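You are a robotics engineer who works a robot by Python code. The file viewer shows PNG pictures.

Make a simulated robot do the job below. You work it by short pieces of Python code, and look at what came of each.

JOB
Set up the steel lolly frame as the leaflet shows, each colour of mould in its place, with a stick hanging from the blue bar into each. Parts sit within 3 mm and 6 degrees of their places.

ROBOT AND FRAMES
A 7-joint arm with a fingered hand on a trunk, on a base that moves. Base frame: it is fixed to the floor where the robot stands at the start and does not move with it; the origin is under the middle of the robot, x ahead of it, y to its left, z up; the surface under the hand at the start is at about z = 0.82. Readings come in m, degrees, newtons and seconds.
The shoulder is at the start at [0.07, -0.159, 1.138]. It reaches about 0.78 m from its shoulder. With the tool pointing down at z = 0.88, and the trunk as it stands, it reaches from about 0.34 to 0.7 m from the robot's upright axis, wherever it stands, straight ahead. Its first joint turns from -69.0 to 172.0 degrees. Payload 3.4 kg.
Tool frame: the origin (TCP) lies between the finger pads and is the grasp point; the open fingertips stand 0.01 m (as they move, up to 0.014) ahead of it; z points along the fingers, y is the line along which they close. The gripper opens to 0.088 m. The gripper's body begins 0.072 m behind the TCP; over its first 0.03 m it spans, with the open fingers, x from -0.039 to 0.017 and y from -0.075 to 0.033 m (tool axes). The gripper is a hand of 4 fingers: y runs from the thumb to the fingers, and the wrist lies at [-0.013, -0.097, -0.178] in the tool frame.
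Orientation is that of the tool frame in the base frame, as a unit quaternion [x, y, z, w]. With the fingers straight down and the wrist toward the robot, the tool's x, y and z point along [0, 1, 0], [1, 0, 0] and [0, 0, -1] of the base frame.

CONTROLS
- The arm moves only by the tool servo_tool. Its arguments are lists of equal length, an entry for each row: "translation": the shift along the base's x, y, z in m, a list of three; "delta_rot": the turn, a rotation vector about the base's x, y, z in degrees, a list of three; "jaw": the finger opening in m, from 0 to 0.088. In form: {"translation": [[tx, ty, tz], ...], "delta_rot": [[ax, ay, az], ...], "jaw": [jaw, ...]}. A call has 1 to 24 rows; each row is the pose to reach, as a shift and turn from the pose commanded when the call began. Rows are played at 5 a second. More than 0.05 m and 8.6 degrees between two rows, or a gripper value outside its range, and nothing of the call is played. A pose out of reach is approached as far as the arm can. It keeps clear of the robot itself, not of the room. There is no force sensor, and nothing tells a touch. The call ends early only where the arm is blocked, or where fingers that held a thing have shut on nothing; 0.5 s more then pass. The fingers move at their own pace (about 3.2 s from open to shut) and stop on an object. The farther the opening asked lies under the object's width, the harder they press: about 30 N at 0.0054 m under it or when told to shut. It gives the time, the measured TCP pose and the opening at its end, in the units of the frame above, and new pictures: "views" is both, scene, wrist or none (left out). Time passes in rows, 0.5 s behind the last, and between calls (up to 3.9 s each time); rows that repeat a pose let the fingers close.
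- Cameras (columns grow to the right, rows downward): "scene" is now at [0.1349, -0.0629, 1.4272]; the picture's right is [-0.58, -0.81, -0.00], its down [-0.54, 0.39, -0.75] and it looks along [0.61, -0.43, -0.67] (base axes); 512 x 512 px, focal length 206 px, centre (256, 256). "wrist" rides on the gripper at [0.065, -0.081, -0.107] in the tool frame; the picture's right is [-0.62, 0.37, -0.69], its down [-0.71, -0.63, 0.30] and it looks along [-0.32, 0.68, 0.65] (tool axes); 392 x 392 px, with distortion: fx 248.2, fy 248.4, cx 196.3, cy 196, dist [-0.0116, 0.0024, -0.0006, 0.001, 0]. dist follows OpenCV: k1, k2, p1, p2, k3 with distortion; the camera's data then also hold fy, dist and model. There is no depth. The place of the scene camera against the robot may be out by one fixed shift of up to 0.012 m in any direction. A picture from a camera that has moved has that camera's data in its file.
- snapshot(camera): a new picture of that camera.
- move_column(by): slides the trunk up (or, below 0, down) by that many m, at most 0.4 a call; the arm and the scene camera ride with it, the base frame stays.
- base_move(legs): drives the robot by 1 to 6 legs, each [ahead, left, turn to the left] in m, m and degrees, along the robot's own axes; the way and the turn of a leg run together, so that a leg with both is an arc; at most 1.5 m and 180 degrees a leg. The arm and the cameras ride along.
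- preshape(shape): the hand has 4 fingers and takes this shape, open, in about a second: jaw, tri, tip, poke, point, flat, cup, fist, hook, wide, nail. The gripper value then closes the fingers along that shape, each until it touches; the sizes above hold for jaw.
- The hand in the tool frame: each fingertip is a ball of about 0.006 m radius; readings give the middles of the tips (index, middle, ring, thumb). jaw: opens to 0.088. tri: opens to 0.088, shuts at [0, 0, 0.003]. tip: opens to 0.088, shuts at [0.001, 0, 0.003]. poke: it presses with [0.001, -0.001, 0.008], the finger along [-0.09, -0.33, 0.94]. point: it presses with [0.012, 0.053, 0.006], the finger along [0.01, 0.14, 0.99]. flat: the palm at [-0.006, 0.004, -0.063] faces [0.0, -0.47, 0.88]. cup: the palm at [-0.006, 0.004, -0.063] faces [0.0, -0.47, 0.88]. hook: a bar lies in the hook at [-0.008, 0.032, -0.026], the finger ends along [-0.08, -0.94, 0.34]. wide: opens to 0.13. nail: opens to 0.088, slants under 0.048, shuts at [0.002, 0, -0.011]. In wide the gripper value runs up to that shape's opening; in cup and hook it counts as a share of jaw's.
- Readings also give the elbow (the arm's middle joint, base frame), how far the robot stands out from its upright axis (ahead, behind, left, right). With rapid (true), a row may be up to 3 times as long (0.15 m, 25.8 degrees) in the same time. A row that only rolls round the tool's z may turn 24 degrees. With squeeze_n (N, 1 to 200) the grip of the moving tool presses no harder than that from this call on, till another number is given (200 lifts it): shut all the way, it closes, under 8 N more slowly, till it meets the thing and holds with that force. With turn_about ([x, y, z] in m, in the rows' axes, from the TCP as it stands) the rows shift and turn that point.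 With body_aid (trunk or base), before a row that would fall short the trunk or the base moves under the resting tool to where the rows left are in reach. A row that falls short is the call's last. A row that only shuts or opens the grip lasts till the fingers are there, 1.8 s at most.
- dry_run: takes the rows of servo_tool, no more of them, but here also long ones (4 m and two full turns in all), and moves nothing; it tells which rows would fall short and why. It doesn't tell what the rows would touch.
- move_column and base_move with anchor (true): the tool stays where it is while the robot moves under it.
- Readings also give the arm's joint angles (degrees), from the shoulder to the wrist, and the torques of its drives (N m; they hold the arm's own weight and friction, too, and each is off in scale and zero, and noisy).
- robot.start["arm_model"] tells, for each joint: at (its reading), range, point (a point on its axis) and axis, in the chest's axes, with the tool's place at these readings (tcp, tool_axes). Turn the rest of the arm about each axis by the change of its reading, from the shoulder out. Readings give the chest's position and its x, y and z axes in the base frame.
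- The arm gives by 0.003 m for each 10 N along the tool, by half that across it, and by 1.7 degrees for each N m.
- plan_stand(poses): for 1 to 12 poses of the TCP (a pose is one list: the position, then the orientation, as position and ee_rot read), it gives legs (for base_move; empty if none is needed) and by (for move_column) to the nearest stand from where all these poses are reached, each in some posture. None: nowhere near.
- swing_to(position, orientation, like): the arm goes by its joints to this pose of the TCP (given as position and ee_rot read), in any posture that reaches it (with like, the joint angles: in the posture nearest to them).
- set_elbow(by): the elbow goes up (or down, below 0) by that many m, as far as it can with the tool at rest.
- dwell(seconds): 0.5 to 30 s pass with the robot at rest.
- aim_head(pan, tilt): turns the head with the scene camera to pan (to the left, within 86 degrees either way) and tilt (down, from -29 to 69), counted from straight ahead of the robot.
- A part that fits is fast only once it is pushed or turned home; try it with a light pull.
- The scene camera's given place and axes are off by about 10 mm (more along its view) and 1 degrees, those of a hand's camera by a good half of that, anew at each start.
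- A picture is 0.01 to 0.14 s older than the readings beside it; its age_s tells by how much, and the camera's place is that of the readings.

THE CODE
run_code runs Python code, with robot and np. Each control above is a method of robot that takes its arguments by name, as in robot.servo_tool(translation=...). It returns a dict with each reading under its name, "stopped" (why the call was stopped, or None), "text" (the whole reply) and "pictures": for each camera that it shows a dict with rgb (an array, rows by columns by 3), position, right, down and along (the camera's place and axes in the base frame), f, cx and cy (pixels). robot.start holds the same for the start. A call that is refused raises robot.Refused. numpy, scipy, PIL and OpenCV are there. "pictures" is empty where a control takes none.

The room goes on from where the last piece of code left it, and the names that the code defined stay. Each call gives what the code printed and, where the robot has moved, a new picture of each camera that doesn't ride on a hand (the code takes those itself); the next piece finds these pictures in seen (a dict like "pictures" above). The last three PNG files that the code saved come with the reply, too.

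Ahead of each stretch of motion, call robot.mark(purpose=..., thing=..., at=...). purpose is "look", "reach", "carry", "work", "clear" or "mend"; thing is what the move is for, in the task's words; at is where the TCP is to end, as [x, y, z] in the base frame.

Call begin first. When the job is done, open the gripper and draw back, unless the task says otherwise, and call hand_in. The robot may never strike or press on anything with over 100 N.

Request:
begin()

```text
The code runs in /workdir/runs/start0.
time_s: 0.0
position: [0.3276, -0.5192, 1.0941]
ee_rot: [0.706, 0.708, 0.001, 0.0]
opening: 0.0878
shape: jaw
fingertips: [[0.0054, 0.0491, 0.002], [-0.0088, 0.0497, 0.0032], [-0.0231, 0.0497, -0.0006], [0.0004, -0.0497, 0.0013]]
joint angles: [164.9, 18.0, -68.3, 95.5, -129.0, 58.5, 85.2]
joint torques: [4.47, -7.84, 0.14, -4.44, 0.41, 0.13, 0.04]
elbow: [0.1466, -0.2705, 1.3828]
trunk travel left (down, up): [-0.76, 0.08]
robot x, y, heading: [0.0038, -0.0016, 0.2]
stands out: [0.391, 0.225, 0.226, 0.574]
chest position: [-0.0001, -0.0026, 1.138]
chest axes: [[1.0, 0.0, 0.0], [0.0, 1.0, 0.0017], [0.0, -0.0017, 1.0]]
head pan, tilt: [-35.5, 41.6]
at 0 s; pictures: scene
```

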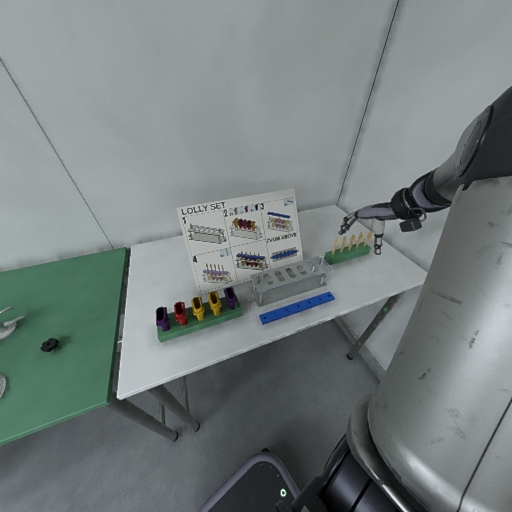

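```python
from PIL import Image
import cv2
print(robot.start.keys())
for k,v in robot.start.items():
    if k not in('pictures',): print(k,v)
s=robot.snapshot(camera='scene')
print(s['text'])
P=s['pictures']['scene']
print({k:v for k,v in P.items() if k!='rgb'})
def crop(P,x0,y0,x1,y1,sc,name):
    rgb=P['rgb'] if isinstance(P,dict) else P
    im=Image.fromarray(np.asarray(rgb).astype(np.uint8)).crop((x0,y0,x1,y1)).resize(((x1-x0)*sc,(y1-y0)*sc),Image.BICUBIC); im.save(name)
crop(P,140,170,400,360,4,'a.png')
w=robot.snapshot(camera='wrist')
W=w['pictures']['wrist']
print({k:v for k,v in W.items() if k!='rgb'})
crop(W,0,0,392,392,2,'b.png')
```

```text
dict_keys(['stopped', 'text', 'time_s', 'position', 'ee_rot', 'opening', 'shape', 'fingertips', 'joint angles', 'joint torques', 'elbow', 'trunk travel left (down, up)', 'robot x, y, heading', 'stands out', 'chest position', 'chest axes', 'head pan, tilt', 'pictures', 'arm_model'])
stopped None
text time_s: 0.0
position: [0.3276, -0.5192, 1.0941]
ee_rot: [0.706, 0.708, 0.001, 0.0]
opening: 0.0878
shape: jaw
fingertips: [[0.0054, 0.0491, 0.002], [-0.0088, 0.0497, 0.0032], [-0.0231, 0.0497, -0.0006], [0.0004, -0.0497, 0.0013]]
joint angles: [164.9, 18.0, -68.3, 95.5, -129.0, 58.5, 85.2]
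joint torques: [4.47, -7.84, 0.14, -4.44, 0.41, 0.13, 0.04]
elbow: [0.1466, -0.2705, 1.3828]
trunk travel left (down, up): [-0.76, 0.08]
robot x, y, heading: [0.0038, -0.0016, 0.2]
stands out: [0.391, 0.225, 0.226, 0.574]
chest position: [-0.0001, -0.0026, 1.138]
chest axes: [[1.0, 0.0, 0.0], [0.0, 1.0, 0.0017], [0.0, -0.0017, 1.0]]
head pan, tilt: [-35.5, 41.6]
time_s 0.0
position [0.3276, -0.5192, 1.0941]
ee_rot [0.706, 0.708, 0.001, 0.0]
opening 0.0878
shape jaw
fingertips [[0.0054, 0.0491, 0.002], [-0.0088, 0.0497, 0.0032], [-0.0231, 0.0497, -0.0006], [0.0004, -0.0497, 0.0013]]
joint angles [164.9, 18.0, -68.3, 95.5, -129.0, 58.5, 85.2]
joint torques [4.47, -7.84, 0.14, -4.44, 0.41, 0.13, 0.04]
elbow [0.1466, -0.2705, 1.3828]
trunk travel left (down, up) [-0.76, 0.08]
robot x, y, heading [0.0038, -0.0016, 0.2]
stands out [0.391, 0.225, 0.226, 0.574]
chest position [-0.0001, -0.0026, 1.138]
chest axes [[1.0, 0.0, 0.0], [0.0, 1.0, 0.0017], [0.0, -0.0017, 1.0]]
head pan, tilt [-35.5, 41.6]
arm_model {'at': [164.94, 18.0, -68.29, 95.54, -129.02, 58.47, 85.17], 'range': [[-66.0, 170.0], [-23.0, 147.0], [-147.0, 147.0], [2.0, 144.0], [-164.0, 164.0], [-115.0, 115.0], [-172.0, 172.0]], 'point': [[0.07, -0.0902, 0.0004], [0.07, -0.1569, 0.0005], [0.0907, -0.1826, 0.0777], [0.1472, -0.2681, 0.247], [0.179, -0.3588, 0.2292], [0.2302, -0.5279, 0.138], [0.2633, -0.528, 0.094]], 'axis': [[0.0, -1.0, 0.0017], [0.9657, -0.0004, -0.2598], [0.2471, -0.3074, 0.9189], [0.9269, 0.3516, -0.1316], [0.2574, -0.8504, -0.4588], [0.7958, -0.0828, 0.5999], [0.6018, -0.0019, -0.7986]], 'slides': [False, False, False, False, False, False, False], 'tcp': [0.3271, -0.5157, -0.0399], 'tool_axes': [[0.0, 1.0, -0.0023], [1.0, 0.0, 0.0], [0.0, -0.0023, -1.0]]}
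taken
{'position': array([ 0.1349, -0.0629,  1.4272]), 'right': array([-0.5801, -0.8146, -0.0014]), 'down': array([-0.5413,  0.3868, -0.7466]), 'along': array([ 0.6087, -0.4323, -0.6653]), 'f': 205.8, 'cx': 256.0, 'cy': 256.0, 'age_s': 0.032}
{'position': array([ 0.2458, -0.4542,  1.2024]), 'right': array([ 0.3682, -0.62  ,  0.6929]), 'down': array([-0.6298, -0.7145, -0.3047]), 'along': array([ 0.6839, -0.3243, -0.6535]), 'f': 248.2, 'cx': 196.3, 'cy': 196.0, 'fy': 248.4, 'dist': array([-0.0116,  0.0024, -0.0006,  0.001 ,  0.    ]), 'model': 'radial', 'age_s': 0.047}
at 0 s; pictures: a.png, b.png
```

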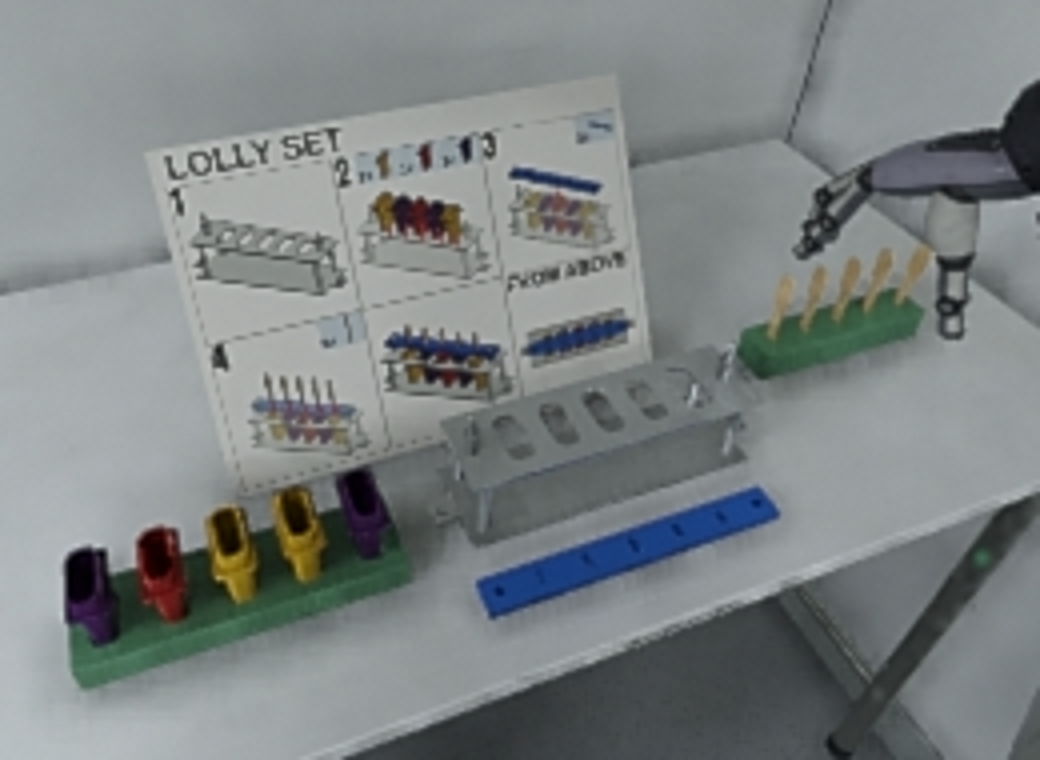

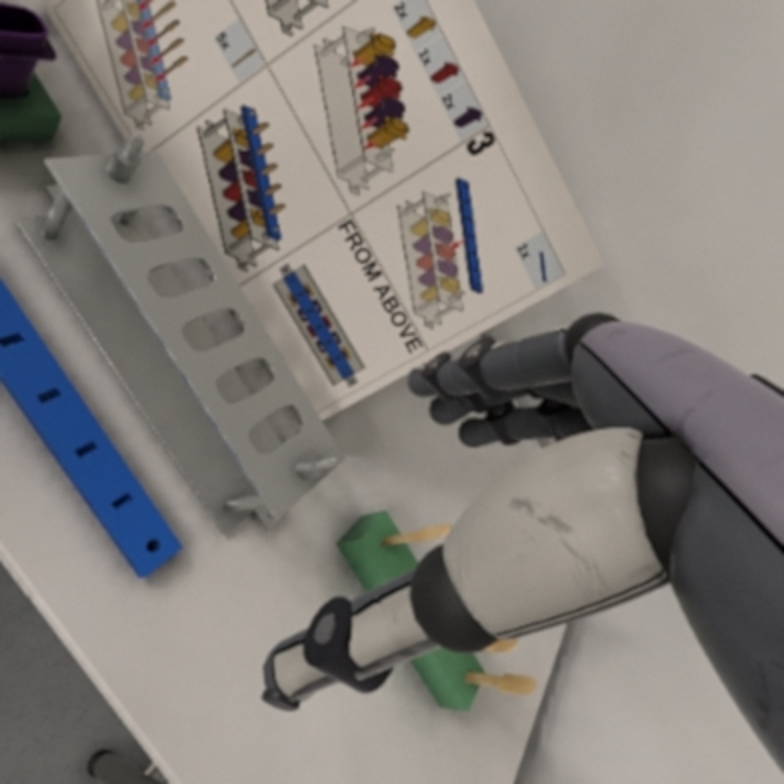

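```python
S0=P; W0=W
im=Image.fromarray(W['rgb'].astype(np.uint8)).crop((20,0,310,220)).resize((290*5,220*5),Image.LANCZOS).rotate(60,expand=True,resample=Image.BICUBIC); im.save('a.png')
crop(P,145,275,255,350,10,'b.png')
crop(P,240,220,390,335,8,'c.png')
def ray(P,u,v):
    if 'dist' in P:
        K=np.array([[P['f'],0,P['cx']],[0,P['fy'],P['cy']],[0,0,1]])
        x,y=cv2.undistortPoints(np.array([[[u,v]]],float),K,np.array(P['dist'],float))[0,0]
    else: x=(u-P['cx'])/P['f']; y=(v-P['cy'])/P['f']
    d=np.array(P['along'])+x*np.array(P['right'])+y*np.array(P['down'])
    return np.array(P['position']),d/np.linalg.norm(d)
def onz(P,u,v,z):
    o,d=ray(P,u,v); return o+d*(z-o[2])/d[2]
def proj(P,X):
    X=np.atleast_2d(X)-np.array(P['position'])
    z=X@np.array(P['along']); x=X@np.array(P['right'])/z; y=X@np.array(P['down'])/z
    if 'dist' in P:
        k1,k2,p1,p2,k3=P['dist']; r2=x*x+y*y; k=1+k1*r2+k2*r2**2
        x,y=x*k+2*p1*x*y+p2*(r2+2*x*x), y*k+p1*(r2+2*y*y)+2*p2*x*y
    return np.stack([P['cx']+P['f']*x,P['cy']+P.get('fy',P['f'])*y],1)
def tri(obs):
    A=np.zeros((3,3));b=np.zeros(3)
    for P,u,v in obs:
        o,d=ray(P,u,v); M=np.eye(3)-np.outer(d,d); A+=M;b+=M@o
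    X=np.linalg.solve(A,b)
    return X,[ (proj(P,X)[0]-[u,v]).round(2) for P,u,v in obs]
np.set_printoptions(precision=4,suppress=True,linewidth=160)
for n,(u,v) in dict(barL=(263,319),barR=(331,296),rackFL=(160,342),rackFR=(243,315),frameFL=(259,307),frameFR=(327,285),stL=(329,265),stR=(370,252),tabFL=(117,398),tabFR=(428,282),leafL=(201,294),leafR=(304,262)).items():
    print(n,onz(P,u,v,0.82))
```

```text
barL [ 0.4224 -0.2949  0.82  ]
barR [ 0.3536 -0.5526  0.82  ]
rackFL [0.5409 0.0051 0.82  ]
rackFR [ 0.4734 -0.2493  0.82  ]
frameFL [ 0.4677 -0.3116  0.82  ]
frameFR [ 0.3966 -0.5818  0.82  ]
stL [ 0.4646 -0.6752  0.82  ]
stR [ 0.4125 -0.8933  0.82  ]
tabFL [0.4577 0.1352 0.82  ]
tabFR [ 0.1792 -0.9123  0.82  ]
leafL [ 0.637  -0.1712  0.82  ]
leafR [ 0.5391 -0.6026  0.82  ]
at 0 s; pictures: a.png, b.png, c.png
```

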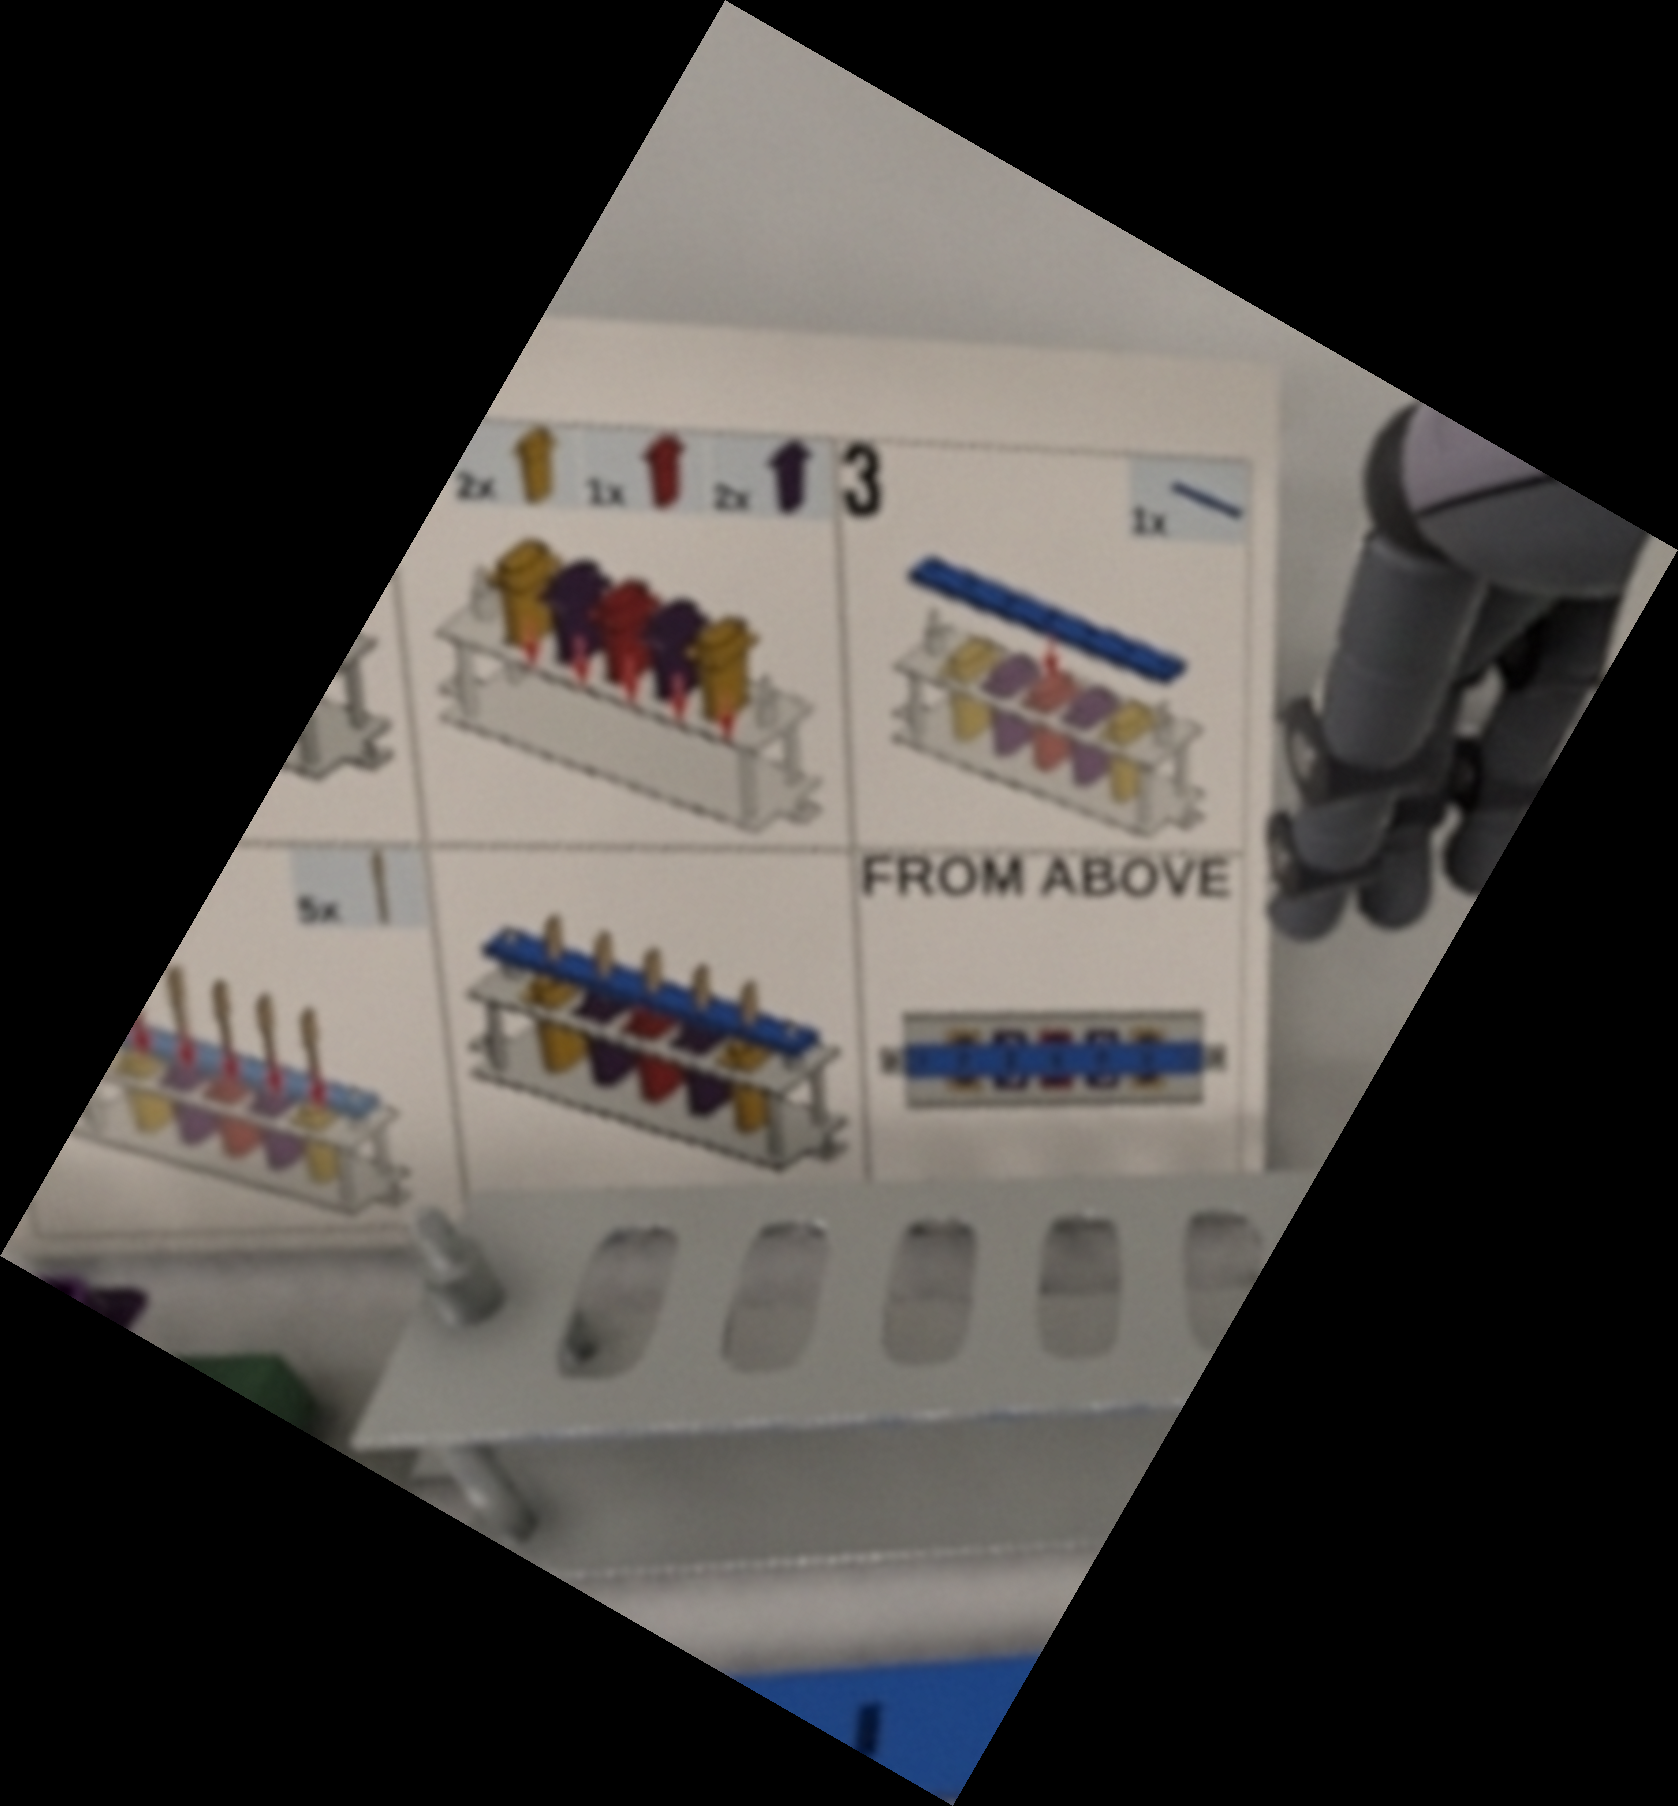

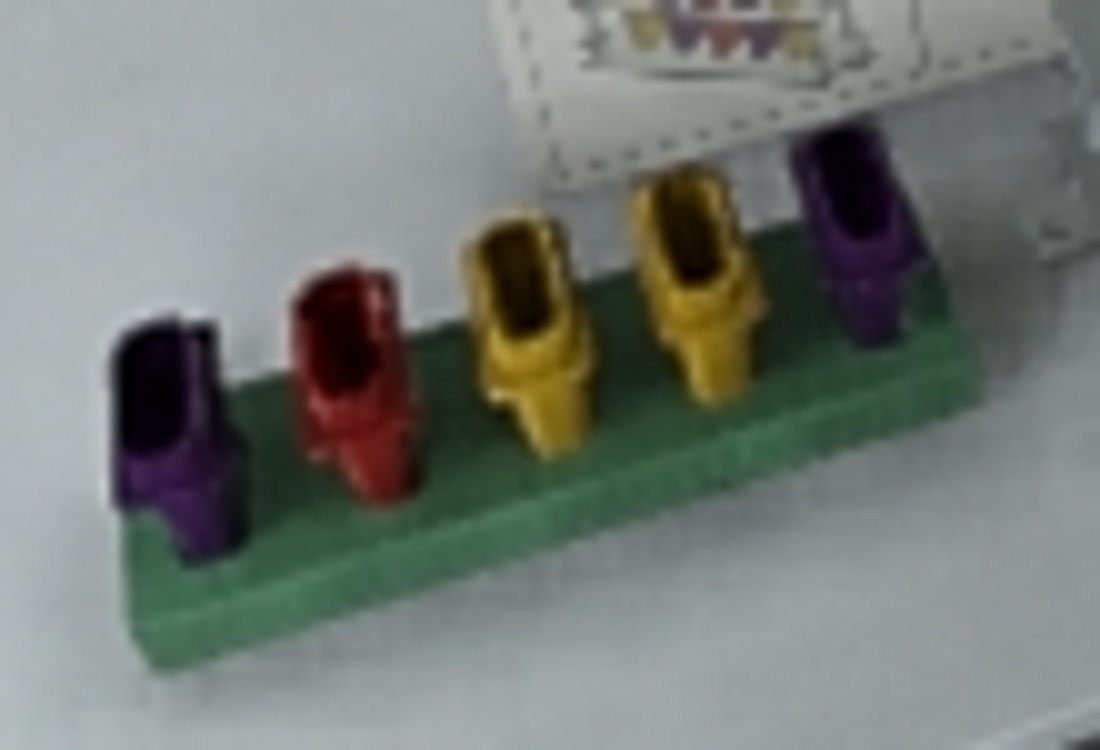

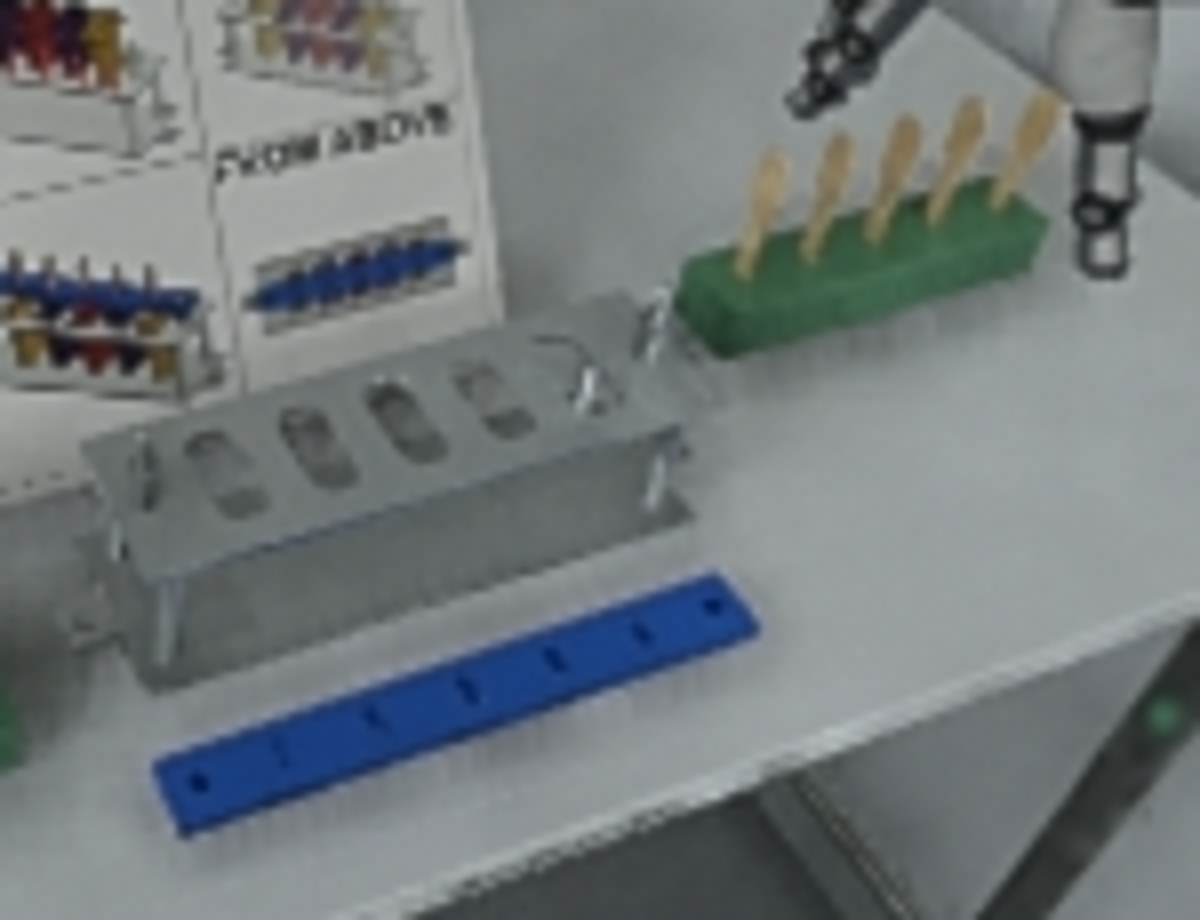

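```python
from PIL import ImageDraw
def snap(cam='wrist',n=6):
    ims=[]
    for i in range(n):
        p=robot.snapshot(camera=cam)['pictures'][cam]; ims.append(p['rgb'].astype(float))
    p=dict(p); p['rgb']=np.mean(ims,0); p['noise']=np.std(ims,0).mean()
    return p
def view(P,x0,y0,x1,y1,sc,name,pts=None,lines=None,gain=1.0,step=10,gamma=1.0):
    rgb=np.clip(255*(np.asarray(P['rgb'],float)*gain/255)**gamma,0,255).astype(np.float32)
    # pixel centre (u,v) integer -> displayed ((u-x0)*sc)
    M=np.array([[sc,0,-x0*sc],[0,sc,-y0*sc]],float)
    im=cv2.warpAffine(rgb,M,(int((x1-x0)*sc),int((y1-y0)*sc)),flags=cv2.INTER_CUBIC)
    im=Image.fromarray(np.clip(im,0,255).astype(np.uint8)); d=ImageDraw.Draw(im)
    for x in range(int(np.ceil(x0/step))*step,int(x1),step):
        d.line([((x-x0)*sc,0),((x-x0)*sc,8)],fill=(255,255,0)); d.text(((x-x0)*sc+2,8),str(x),fill=(255,255,0))
    for y in range(int(np.ceil(y0/step))*step,int(y1),step):
        d.line([(0,(y-y0)*sc),(8,(y-y0)*sc)],fill=(255,255,0)); d.text((10,(y-y0)*sc-4),str(y),fill=(255,255,0))
    if pts is not None:
        for u,v in pts:
            a,b=(u-x0)*sc,(v-y0)*sc; d.line([(a-5,b),(a+5,b)],fill=(255,0,0)); d.line([(a,b-5),(a,b+5)],fill=(255,0,0))
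    if lines is not None:
        for L in lines:
            d.line([((u-x0)*sc,(v-y0)*sc) for u,v in L],fill=(0,255,0))
    im.save(name)
W0=snap('wrist'); S0=snap('scene'); print(W0['noise'],S0['noise'])
view(W0,0,60,190,300,5,'a.png',gain=1.3)
view(W0,120,170,290,370,5,'b.png',gain=1.3)
view(S0,240,220,390,335,8,'c.png',gain=1.2)
```

```text
4.440017106501265 0.663292490267517
at 0 s; pictures: a.png, b.png, c.png
```

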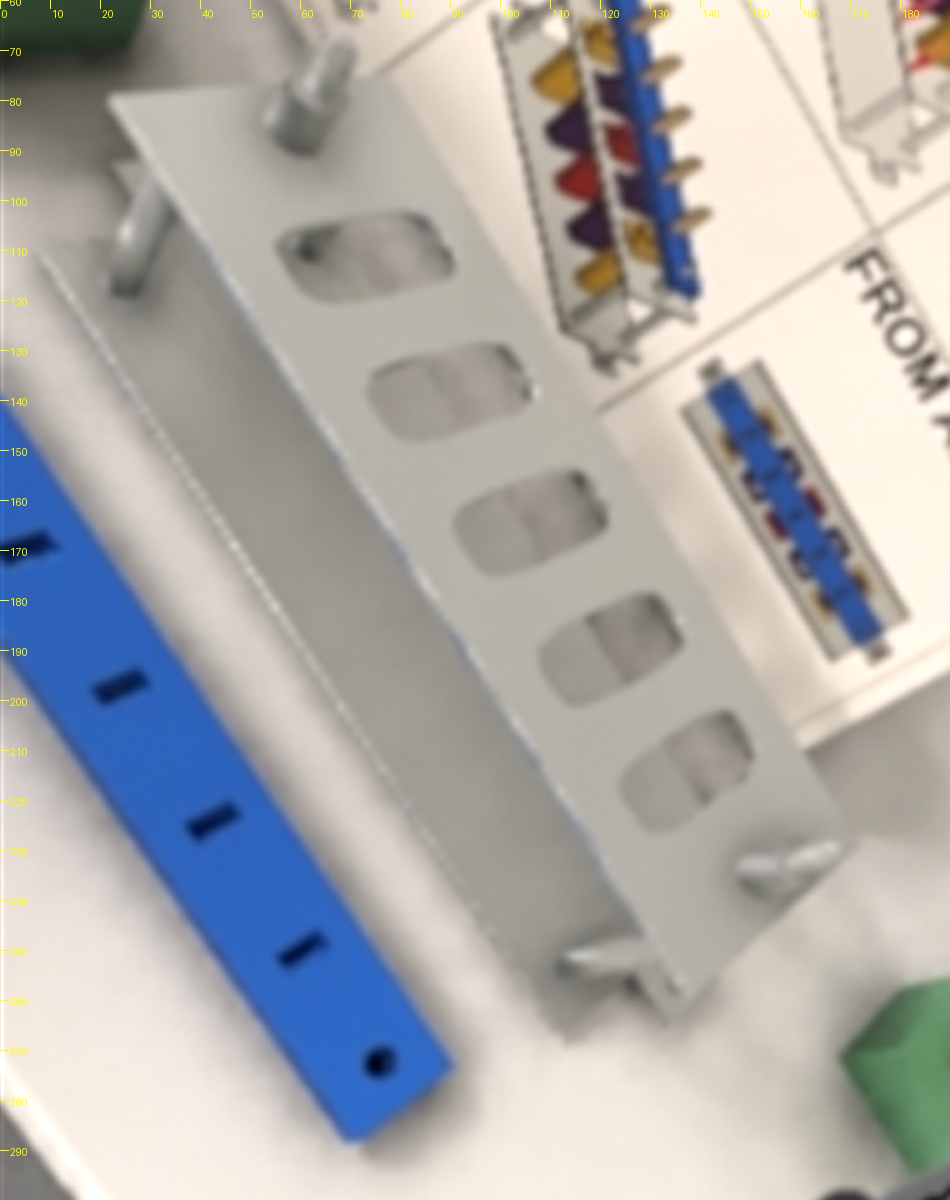

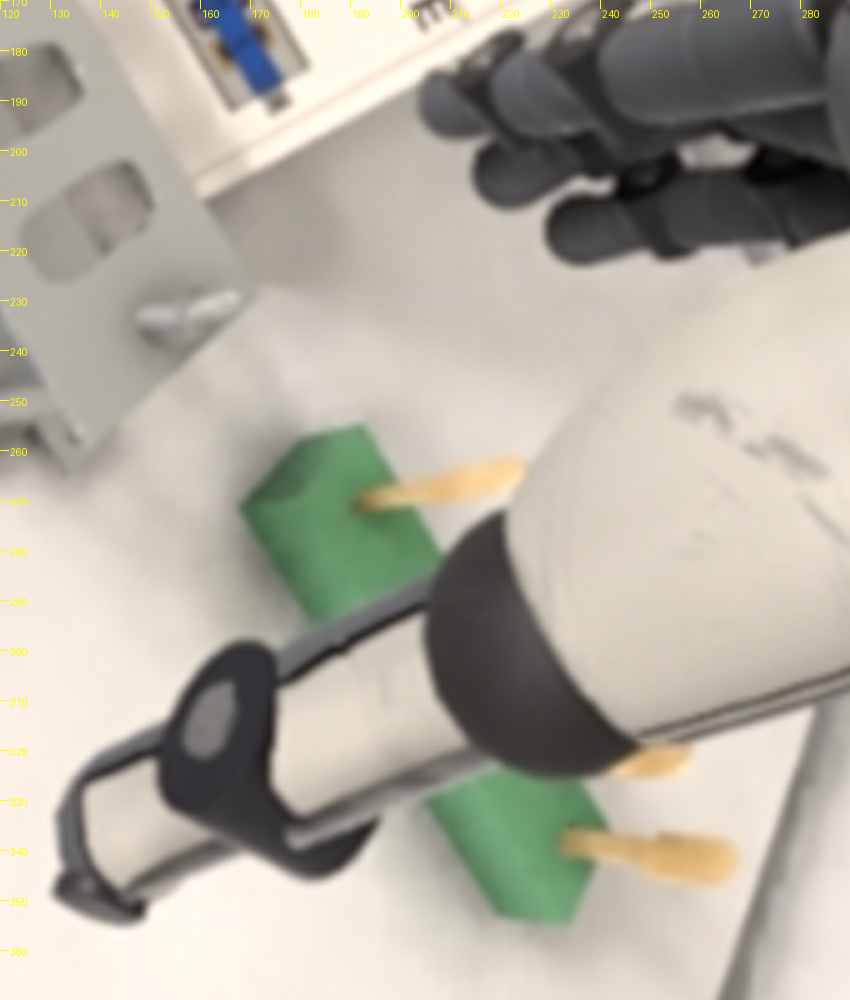

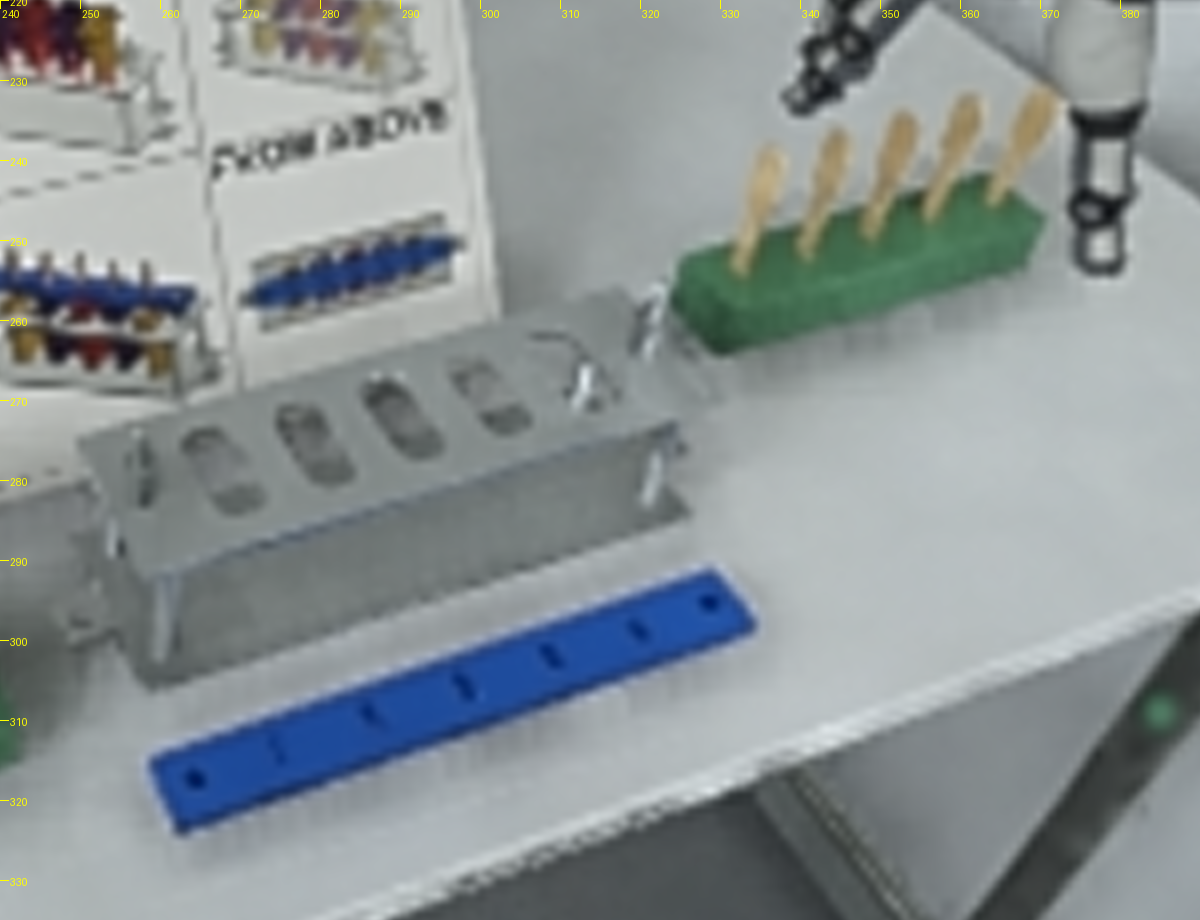

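```python
from scipy.spatial.transform import Rotation as Rot
pairs=dict(barholeR=((76,272.3),(328.6,295.2)),slot5=((60.3,249.7),(319.8,298.7)),slot4=((42.7,224.2),(309,302)),slot3=((24.2,197.3),(298,305.8)),
 topFL=((21.5,79),(258.5,292.5)),topBR=((171.5,228.5),(317,255.5)),h1=((73.3,111.2),(267.8,278.7)),h3=((106.3,164.3),(290.4,272.3)),h4=((122,189.5),(301.3,269.6)),
 baseFL=((7,109.5),(259,306.3)),baseFR=((113.5,269),(326.5,284.3)),st1=((191.5,270.5),(332.6,254.2)),st5=((232.5,338.3),(364.3,245.3)),st5top=((267.5,342),(370,230.5)),pinR=((167,230),(322.5,256)),pinL=((68,70),(257.5,274)))
for k,(a,b) in pairs.items():
    print(k,tri([(W0,*a),(S0,*b)]))
view(S0,145,275,255,350,10,'a.png',gain=1.4)
st=robot.start
Rt=Rot.from_quat(st['ee_rot']).as_matrix()
tips=np.array(st['position'])+np.array(st['fingertips'])@Rt.T
print(proj(W0,tips),proj(S0,tips))
view(W0,120,170,290,370,5,'b.png',gain=1.3,pts=proj(W0,tips))
print(Rt.T@(W0['position']-st['position']),Rt.T@W0['right'],Rt.T@W0['down'],Rt.T@W0['along'])
```

```text
barholeR (array([ 0.353 , -0.5362,  0.8351]), [array([ 1.07, -1.49]), array([0.52, 0.46])])
slot5 (array([ 0.3625, -0.5003,  0.8333]), [array([ 0.72, -0.85]), array([0.3, 0.3])])
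slot4 (array([ 0.3749, -0.4606,  0.8309]), [array([ 1.18, -1.23]), array([0.43, 0.48])])
slot3 (array([ 0.3868, -0.4196,  0.8289]), [array([ 1.21, -1.11]), array([0.39, 0.48])])
topFL (array([ 0.4717, -0.3128,  0.8922]), [array([ 1.41, -0.84]), array([0.25, 0.58])])
topBR (array([ 0.4798, -0.5997,  0.8951]), [array([ 2.58, -1.94]), array([0.53, 1.26])])
h1 (array([ 0.5002, -0.3741,  0.8909]), [array([ 2.31, -1.45]), array([0.42, 1.03])])
h3 (array([ 0.4758, -0.4573,  0.893 ]), [array([ 2.25, -1.6 ]), array([0.46, 1.02])])
h4 (array([ 0.4629, -0.498 ,  0.8942]), [array([ 1.84, -1.39]), array([0.4 , 0.84])])
baseFL (array([ 0.4666, -0.3119,  0.8223]), [array([ 1.13, -0.74]), array([0.26, 0.49])])
baseFR (array([ 0.3966, -0.5828,  0.8194]), [array([ 1.38, -1.83]), array([0.65, 0.68])])
st1 (array([ 0.4702, -0.6929,  0.862 ]), [array([ 1.95, -1.76]), array([0.53, 1.03])])
st5 (array([ 0.406 , -0.7962,  0.9031]), [array([ 1.72, -2.83]), array([0.91, 1.  ])])
st5top (array([ 0.433 , -0.8586,  0.9313]), [array([ 3.5 , -2.36]), array([0.5 , 1.72])])
pinR (array([ 0.4434, -0.5771,  0.9322]), [array([ 2.28, -1.76]), array([0.46, 1.03])])
pinL (array([ 0.5113, -0.3376,  0.9275]), [array([ 2.51, -1.43]), array([0.36, 1.08])])
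[[208.2209 187.2552]
 [218.7437 200.9835]
 [233.5979 212.8206]
 [144.567  324.2326]] [[338.8388 235.9257]
 [341.802  234.4108]
 [345.4069 231.5569]
 [373.3775 254.3401]]
[ 0.0654 -0.0815 -0.1083] [-0.6201  0.3674 -0.6933] [-0.7131 -0.6322  0.3028] [-0.3272  0.6821  0.654 ]
at 0 s; pictures: a.png, b.png
```

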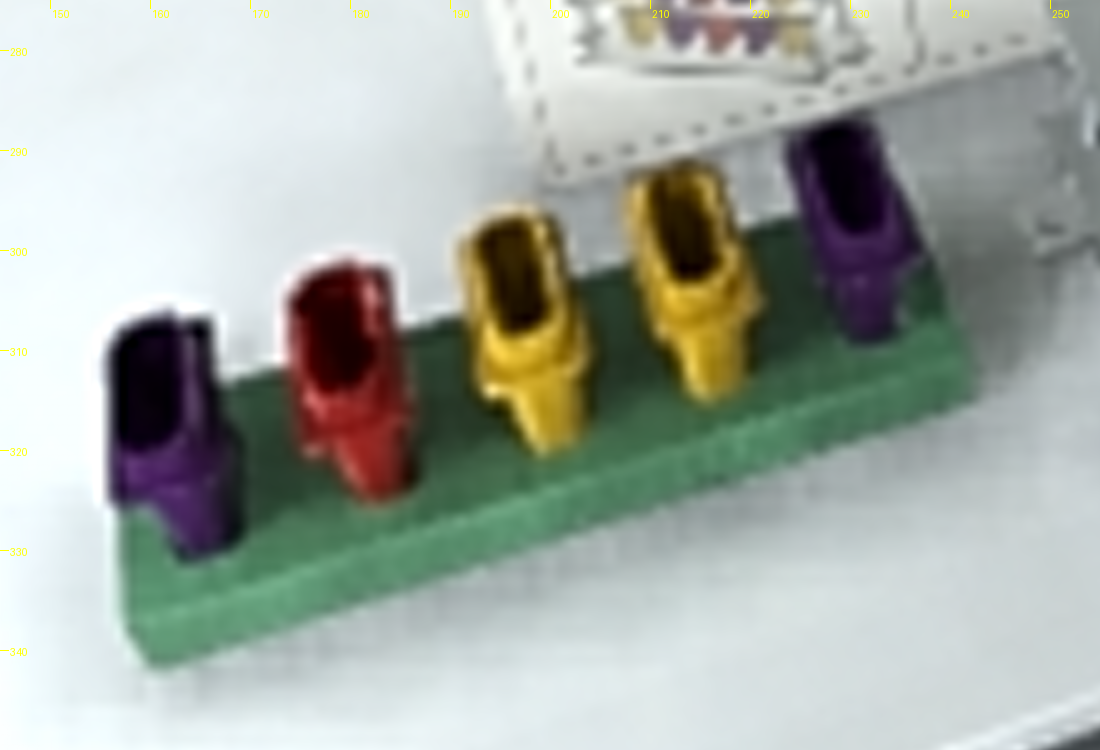

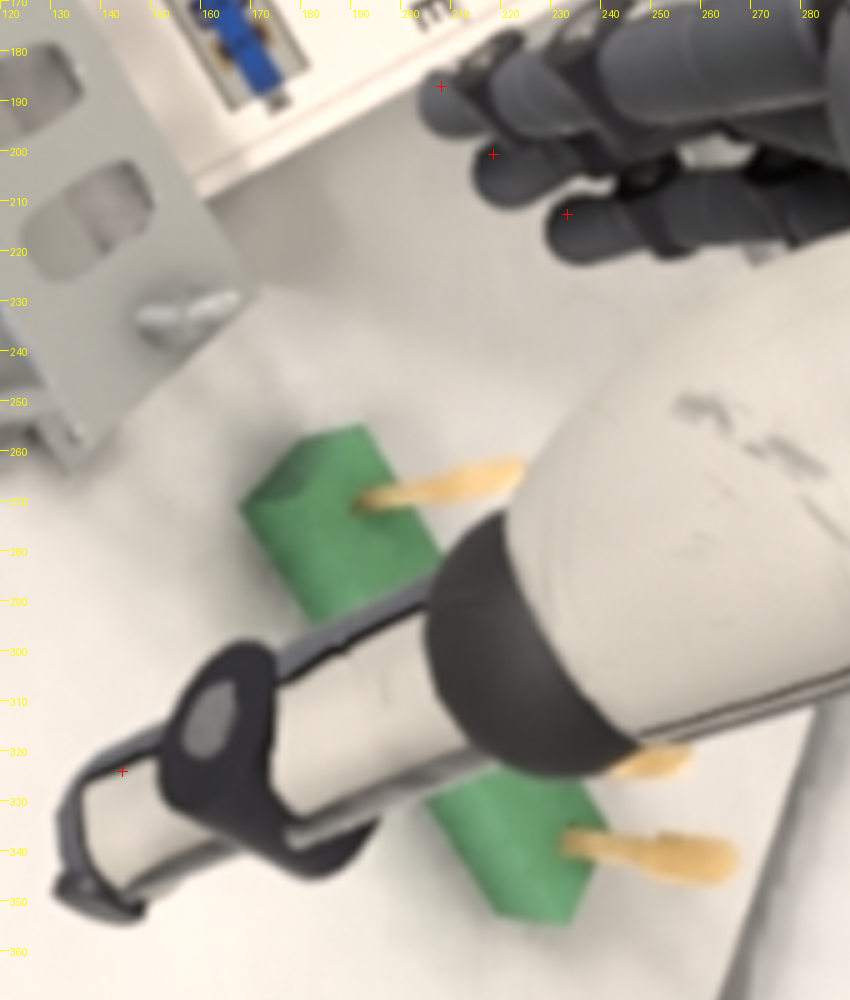

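```python
def Rtool(yaw,pitch=0,roll=0):
    R0=np.array([[0,1,0],[1,0,0],[0,0,-1]],float).T
    return Rot.from_euler('z',yaw,degrees=True).as_matrix()@Rot.from_euler('y',pitch,degrees=True).as_matrix()@Rot.from_euler('x',roll,degrees=True).as_matrix()@R0
def Q(R): return Rot.from_matrix(R).as_quat().tolist()
mt=[(160.3,314),(178.7,308.5),(196.3,302.7),(213,297.3),(229.5,292)]
M0=np.array([onz(S0,u,v,0.905) for u,v in mt]); print(M0)
print('rack',[onz(S0,u,v,z) for u,v,z in [(160.5,342,.82),(242.5,314.5,.82),(157.5,337.5,.845),(241,307,.845)]])
print('leaf top',tri([(W0,301,131),(S0,294.5,188.5)]),tri([(W0,162,209),(S0,304,262)]))
sb=[(332.6,254.2),(340.8,252),(348.8,249.7),(356.4,247.4),(364.3,245.3)]
ST0=np.array([onz(S0,u,v,0.858) for u,v in sb]); print(ST0)
print(onz(W0,191.5,270.5,.858),onz(W0,232.5,338.3,.858))
q=Q(Rtool(-15))
poses=[list(M0[0])+q,list(M0[0]+[0,0,.1])+q,[.5,-.374,.9]+q,[.5,-.374,1.0]+q,[.45,-.54,.9]+q,[.45,-.54,1.03]+q,[.387,-.42,.83]+q]
print(robot.plan_stand(poses=poses)['text'])
poses2=poses+[list(ST0[4]+[0,0,.07])+q,list(ST0[4]+[0,0,.15])+q]
print(robot.plan_stand(poses=poses2)['text'])
q2=Q(Rtool(-105))
print(robot.plan_stand(poses=[list(ST0[4]+[0,0,.07])+q2,list(ST0[0]+[0,0,.07])+q2,[.5,-.374,1.03]+q2,[.5,-.374,.94]+q2,[.45,-.54,.94]+q2])['text'])
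```

```text
[[ 0.5681 -0.0298  0.905 ]
 [ 0.5553 -0.0798  0.905 ]
 [ 0.5443 -0.1306  0.905 ]
 [ 0.5331 -0.1811  0.905 ]
 [ 0.5212 -0.2334  0.905 ]]
rack [array([0.5401, 0.0038, 0.82  ]), array([ 0.476, -0.249,  0.82 ]), array([0.5423, 0.0043, 0.845 ]), array([ 0.4888, -0.2526,  0.845 ])]
leaf top (array([ 0.6739, -0.6267,  1.0875]), [array([ 3.51, -0.23]), array([-0.57,  1.4 ])]) (array([ 0.5255, -0.5831,  0.8432]), [array([-0.67,  0.48]), array([-0.12, -0.35])])
[[ 0.4781 -0.7008  0.858 ]
 [ 0.4671 -0.7406  0.858 ]
 [ 0.4568 -0.7811  0.858 ]
 [ 0.4472 -0.8214  0.858 ]
 [ 0.4358 -0.8625  0.858 ]]
[ 0.4672 -0.6934  0.858 ] [ 0.4234 -0.8452  0.858 ]
legs: []
by: 0.0
legs: [[-0.075, -0.375, 0.0], [0.0, 0.0, 60.0]]
by: 0.0
legs: [[0.15, -0.225, 0.0]]
by: 0.0
at 0 s; pictures: scene
```

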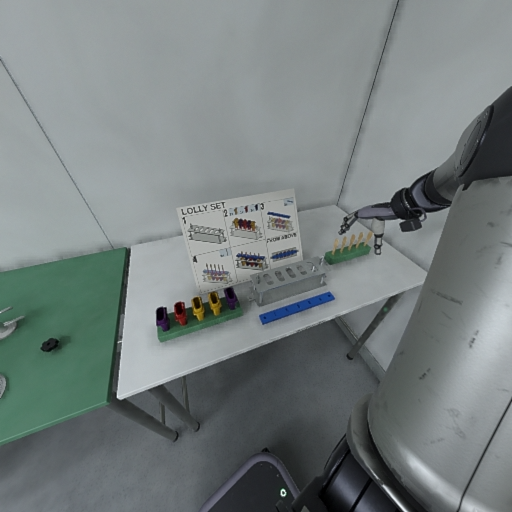

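```python
cmd=dict(p=np.array(st['position'],float),R=Rtool(0),jaw=0.088)
LOG=[]; V={}
def rows_for(wps,speed=0.035,rspeed=6.0,nmin=2,hold=0,n=None,smooth=0.0):
    # wps: list of (p,R,jaw); eased along the polyline
    ps=[cmd['p']];Rs=[cmd['R']];js=[cmd['jaw']]
    for p,R,j in wps:
        ps.append(np.array(p,float) if p is not None else ps[-1]);Rs.append(R if R is not None else Rs[-1]);js.append(j if j is not None else js[-1])
    seg=[max(np.linalg.norm(ps[i+1]-ps[i])/speed,np.degrees(Rot.from_matrix(Rs[i+1]@Rs[i].T).magnitude())/rspeed,abs(js[i+1]-js[i])/0.007,1e-6) for i in range(len(wps))]
    c=np.concatenate([[0],np.cumsum(seg)]);N=n or max(nmin,int(np.ceil(c[-1]*1.33)))
    def at(s):
        s=min(max(s,0),c[-1]);i=min(np.searchsorted(c,s,side='right')-1,len(seg)-1);a=(s-c[i])/seg[i]
        return ps[i]+a*(ps[i+1]-ps[i]),Rot.from_rotvec(a*Rot.from_matrix(Rs[i+1]@Rs[i].T).as_rotvec()).as_matrix()@Rs[i],js[i]+a*(js[i+1]-js[i])
    T=[];D=[];J=[]
    for k in range(1,N+1):
        t=k/N;s=c[-1]*(0.4*t+0.6*(3*t*t-2*t**3))
        p,R,j=at(s)
        w=min(smooth,s,c[-1]-s)
        if w>0: p=np.mean([at(s+x)[0] for x in np.linspace(-w,w,9)],0)
        T.append((p-cmd['p']).tolist());D.append(Rot.from_matrix(R@cmd['R'].T).as_rotvec(degrees=True).tolist());J.append(float(min(max(j,0),0.088)))
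    for k in range(hold): T.append(T[-1]);D.append(D[-1]);J.append(J[-1])
    return dict(translation=T,delta_rot=D,jaw=J),(ps[-1],Rs[-1],js[-1])
def go(wps,squeeze=None,quiet=False,**kw):
    global last
    rows,(p,R,j)=rows_for(wps,**kw)
    if squeeze: rows['squeeze_n']=squeeze
    r=robot.servo_tool(**rows); last=r
    cmd.update(p=p,R=R,jaw=j); LOG.append((dict(cmd),r))
    e=Rot.from_matrix(Rot.from_quat(r['ee_rot']).as_matrix()@R.T).as_rotvec(degrees=True)
    print('t',r['time_s'],'n',len(rows['jaw']),'pos',r['position'],'err mm',((np.array(r['position'])-p)*1000).round(1),'rot',e.round(2),'open',r['opening'],'stopped',r['stopped'])
    if not quiet: print('   q',r['joint angles'],'tau',r['joint torques'])
    if r['stopped']: print(r['text']); raise RuntimeError('stopped')
    return r
def shot(name,n=8):
    p=snap('wrist',n); p['r']=last; p['cmd']=dict(cmd); V[name]=p
    R=Rot.from_quat(last['ee_rot']).as_matrix()
    print(name,'cam in tool',R.T@(p['position']-last['position']),R.T@p['along'])
    return p
W0['r']=st;W0['cmd']=dict(cmd);V['w0']=W0
U=np.array([0.2588,0.9659,0]);Nn=np.array([0.9659,-0.2588,0]);Z=np.array([0,0,1.])
robot.mark(purpose='reach',thing='yellow mould',at=[0.544,-0.131,0.9])
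last=robot.preshape(shape='tri'); print(last['text'])
rows,_=rows_for([([0.385,-0.42,1.02],Rtool(-8),0.08),([0.46,-0.27,1.0],Rtool(-14),0.075),([0.53,-0.125,0.98],Rtool(-14),0.075),([0.544,-0.13,0.9],Rtool(-14),0.075)])
print(robot.dry_run(**rows)['text'])
```

```text
time_s: 0.9
position: [0.3274, -0.5189, 1.0943]
ee_rot: [0.706, 0.708, 0.001, 0.0]
opening: 0.0865
shape: tri
fingertips: [[0.0076, 0.0494, 0.0016], [-0.007, 0.0504, 0.0036], [-0.0215, -0.0051, -0.0428], [0.0004, -0.0497, 0.0013]]
joint angles: [165.0, 18.0, -68.3, 95.6, -129.0, 58.5, 85.2]
joint torques: [4.41, -7.86, 0.36, -4.66, 0.38, 0.12, 0.04]
elbow: [0.1466, -0.2705, 1.3828]
trunk travel left (down, up): [-0.76, 0.08]
robot x, y, heading: [0.0038, -0.0016, 0.2]
stands out: [0.391, 0.225, 0.226, 0.574]
chest position: [-0.0001, -0.0026, 1.138]
chest axes: [[1.0, 0.0, 0.0], [0.0, 1.0, 0.0017], [0.0, -0.0017, 1.0]]
head pan, tilt: [-35.5, 41.6]
would fall short: row 17, 18 (row 17: the arm would meet the robot's body; short by 0.01 m and 0.0 degrees; another posture of the arm reaches the last pose; with body_aid the robot looks for a place from which the rows are in reach)
fingertips at the last pose, as now bent (base frame): [[0.593, -0.134, 0.9], [0.59, -0.148, 0.899], [0.533, -0.148, 0.945], [0.495, -0.117, 0.901]]
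at 1 s; pictures: scene
```

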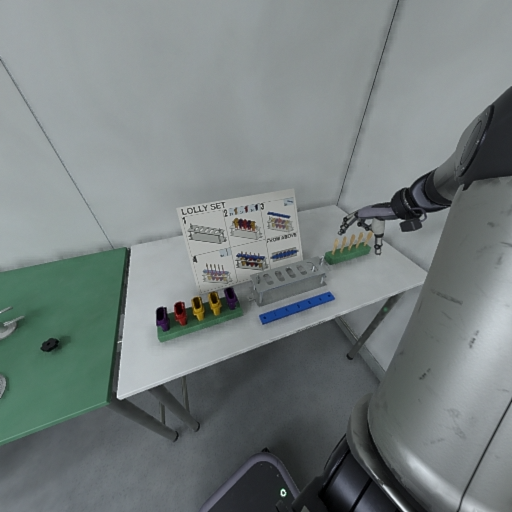

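```python
from scipy.optimize import least_squares
AM=robot.start['arm_model']; q0=np.array(AM['at']); RNG=np.array(AM['range']); PT=np.array(AM['point']); AX=np.array(AM['axis']); AX/=np.linalg.norm(AX,axis=1)[:,None]
def fk(q):
    R=np.eye(3);t=np.zeros(3);pts=[]
    for i in range(7):
        pts.append(R@PT[i]+t)
        Ri=Rot.from_rotvec(AX[i]*np.radians(q[i]-q0[i])).as_matrix()
        t=t+R@(PT[i]-Ri@PT[i]);R=R@Ri
    return R@np.array(AM['tcp'])+t,R@np.array(AM['tool_axes']).T,np.array(pts)
def ik(p,R,q2,chest=(0,-0.0026,1.138),head=0,init=None):
    Rc=Rot.from_euler('z',head,degrees=True).as_matrix()
    pc=Rc.T@(np.array(p)-chest);Rr=Rc.T@R
    def f(q):
        a,b,_=fk(q); return np.concatenate([(a-pc)*1000,Rot.from_matrix(b@Rr.T).as_rotvec(degrees=True)*3,[(q[2]-q2)*0.3]])
    s=least_squares(f,np.clip(q0 if init is None else init,RNG[:,0]+1,RNG[:,1]-1),bounds=(RNG[:,0],RNG[:,1]))
    return s.x,np.linalg.norm(s.fun[:6]),Rc@fk(s.x)[2][3]+chest
for nm,p in dict(M1=[.568,-.03,.9],M1up=[.568,-.03,.98],M3=[.544,-.13,.9],H1=[.5,-.374,.9],H5=[.45,-.54,.9],bar=[.387,-.42,.828]).items():
    for q2 in (-80,-65,-50,-35,-20):
        q,e,el=ik(p,Rtool(-15),q2); print(nm,q.round(0),round(e,1),el.round(3))
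shot('w0b')
view(V['w0b'],100,150,392,392,3,'a.png',gain=1.3)
```

```text
M1 [134. -23.   5.  94. -59. -12.  95.] 2.2 [ 0.276 -0.047  1.294]
M1 [134. -23.   6.  94. -60. -12.  95.] 1.8 [ 0.275 -0.047  1.294]
M1 [134. -23.   6.  95. -60. -12.  96.] 1.4 [ 0.275 -0.047  1.294]
M1 [134. -23.   6.  95. -61. -12.  96.] 1.0 [ 0.275 -0.047  1.294]
M1 [134. -23.   6.  95. -61. -12.  97.] 0.7 [ 0.275 -0.047  1.294]
M1up [ 147.  -23.    2.  102. -138.    7.  172.] 27.3 [ 0.235 -0.049  1.338]
M1up [146. -23.   6.  96. -20. -17.  56.] 1.8 [ 0.238 -0.047  1.334]
M1up [146. -23.   6.  96. -21. -17.  56.] 1.4 [ 0.238 -0.047  1.334]
M1up [146. -23.   6.  96. -22. -17.  57.] 1.1 [ 0.238 -0.047  1.334]
M1up [146. -23.   6.  96. -22. -17.  57.] 0.7 [ 0.238 -0.047  1.334]
M3 [ 136.  -16.   -3.  107. -144.   -5.  172.] 2.6 [ 0.276 -0.082  1.313]
M3 [ 136.  -16.   -3.  107. -145.   -5.  172.] 2.1 [ 0.276 -0.083  1.314]
M3 [ 136.  -16.   -3.  107. -145.   -5.  172.] 1.6 [ 0.276 -0.085  1.314]
M3 [ 137.  -15.   -3.  107. -145.   -6.  172.] 1.1 [ 0.277 -0.086  1.315]
M3 [ 137.  -15.   -3.  107. -145.   -6.  172.] 0.6 [ 0.277 -0.088  1.315]
H1 [ 89. -22. -80. 105. -50.  69. 102.] 0.0 [ 0.339 -0.079  1.129]
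H1 [103. -18. -65. 105. -57.  58.  93.] 0.0 [ 0.339 -0.096  1.188]
H1 [117. -10. -50. 105. -63.  45.  83.] 0.0 [ 0.328 -0.134  1.248]
H1 [130.   5. -35. 105. -68.  28.  70.] 0.0 [ 0.298 -0.199  1.299]
H1 [142.  27. -20. 105. -43.   7.  25.] 0.0 [ 0.243 -0.293  1.315]
H5 [ 89.  10. -80.  82. -52.  75.  94.] 0.0 [ 0.34  -0.238  1.127]
H5 [105.  16. -65.  82. -68.  61.  85.] 0.0 [ 0.327 -0.259  1.195]
H5 [122.  26. -50.  82. -87.  43.  80.] 0.0 [ 0.285 -0.3    1.252]
H5 [ 141.   43.  -35.   82. -122.   22.   91.] 0.0 [ 0.212 -0.361  1.274]
H5 [ 150.   53.  -29.   82. -164.   15.  120.] 0.2 [ 0.171 -0.391  1.263]
bar [ 71. -14. -80. 115. -30.  85.  88.] 0.0 [ 0.331 -0.118  1.042]
bar [ 89.  -8. -65. 115. -39.  75.  73.] 0.0 [ 0.35  -0.144  1.122]
bar [109.   4. -50. 115. -48.  59.  56.] 0.0 [ 0.339 -0.202  1.21 ]
bar [136.  33. -35. 115. -48.  30.  21.] 0.0 [ 0.244 -0.326  1.284]
bar [149.  48. -33. 115. -30.  19. -12.] 0.4 [ 0.181 -0.377  1.277]
w0b cam in tool [ 0.0653 -0.0815 -0.1084] [-0.3265  0.6821  0.6543]
at 1 s; pictures: a.png
```

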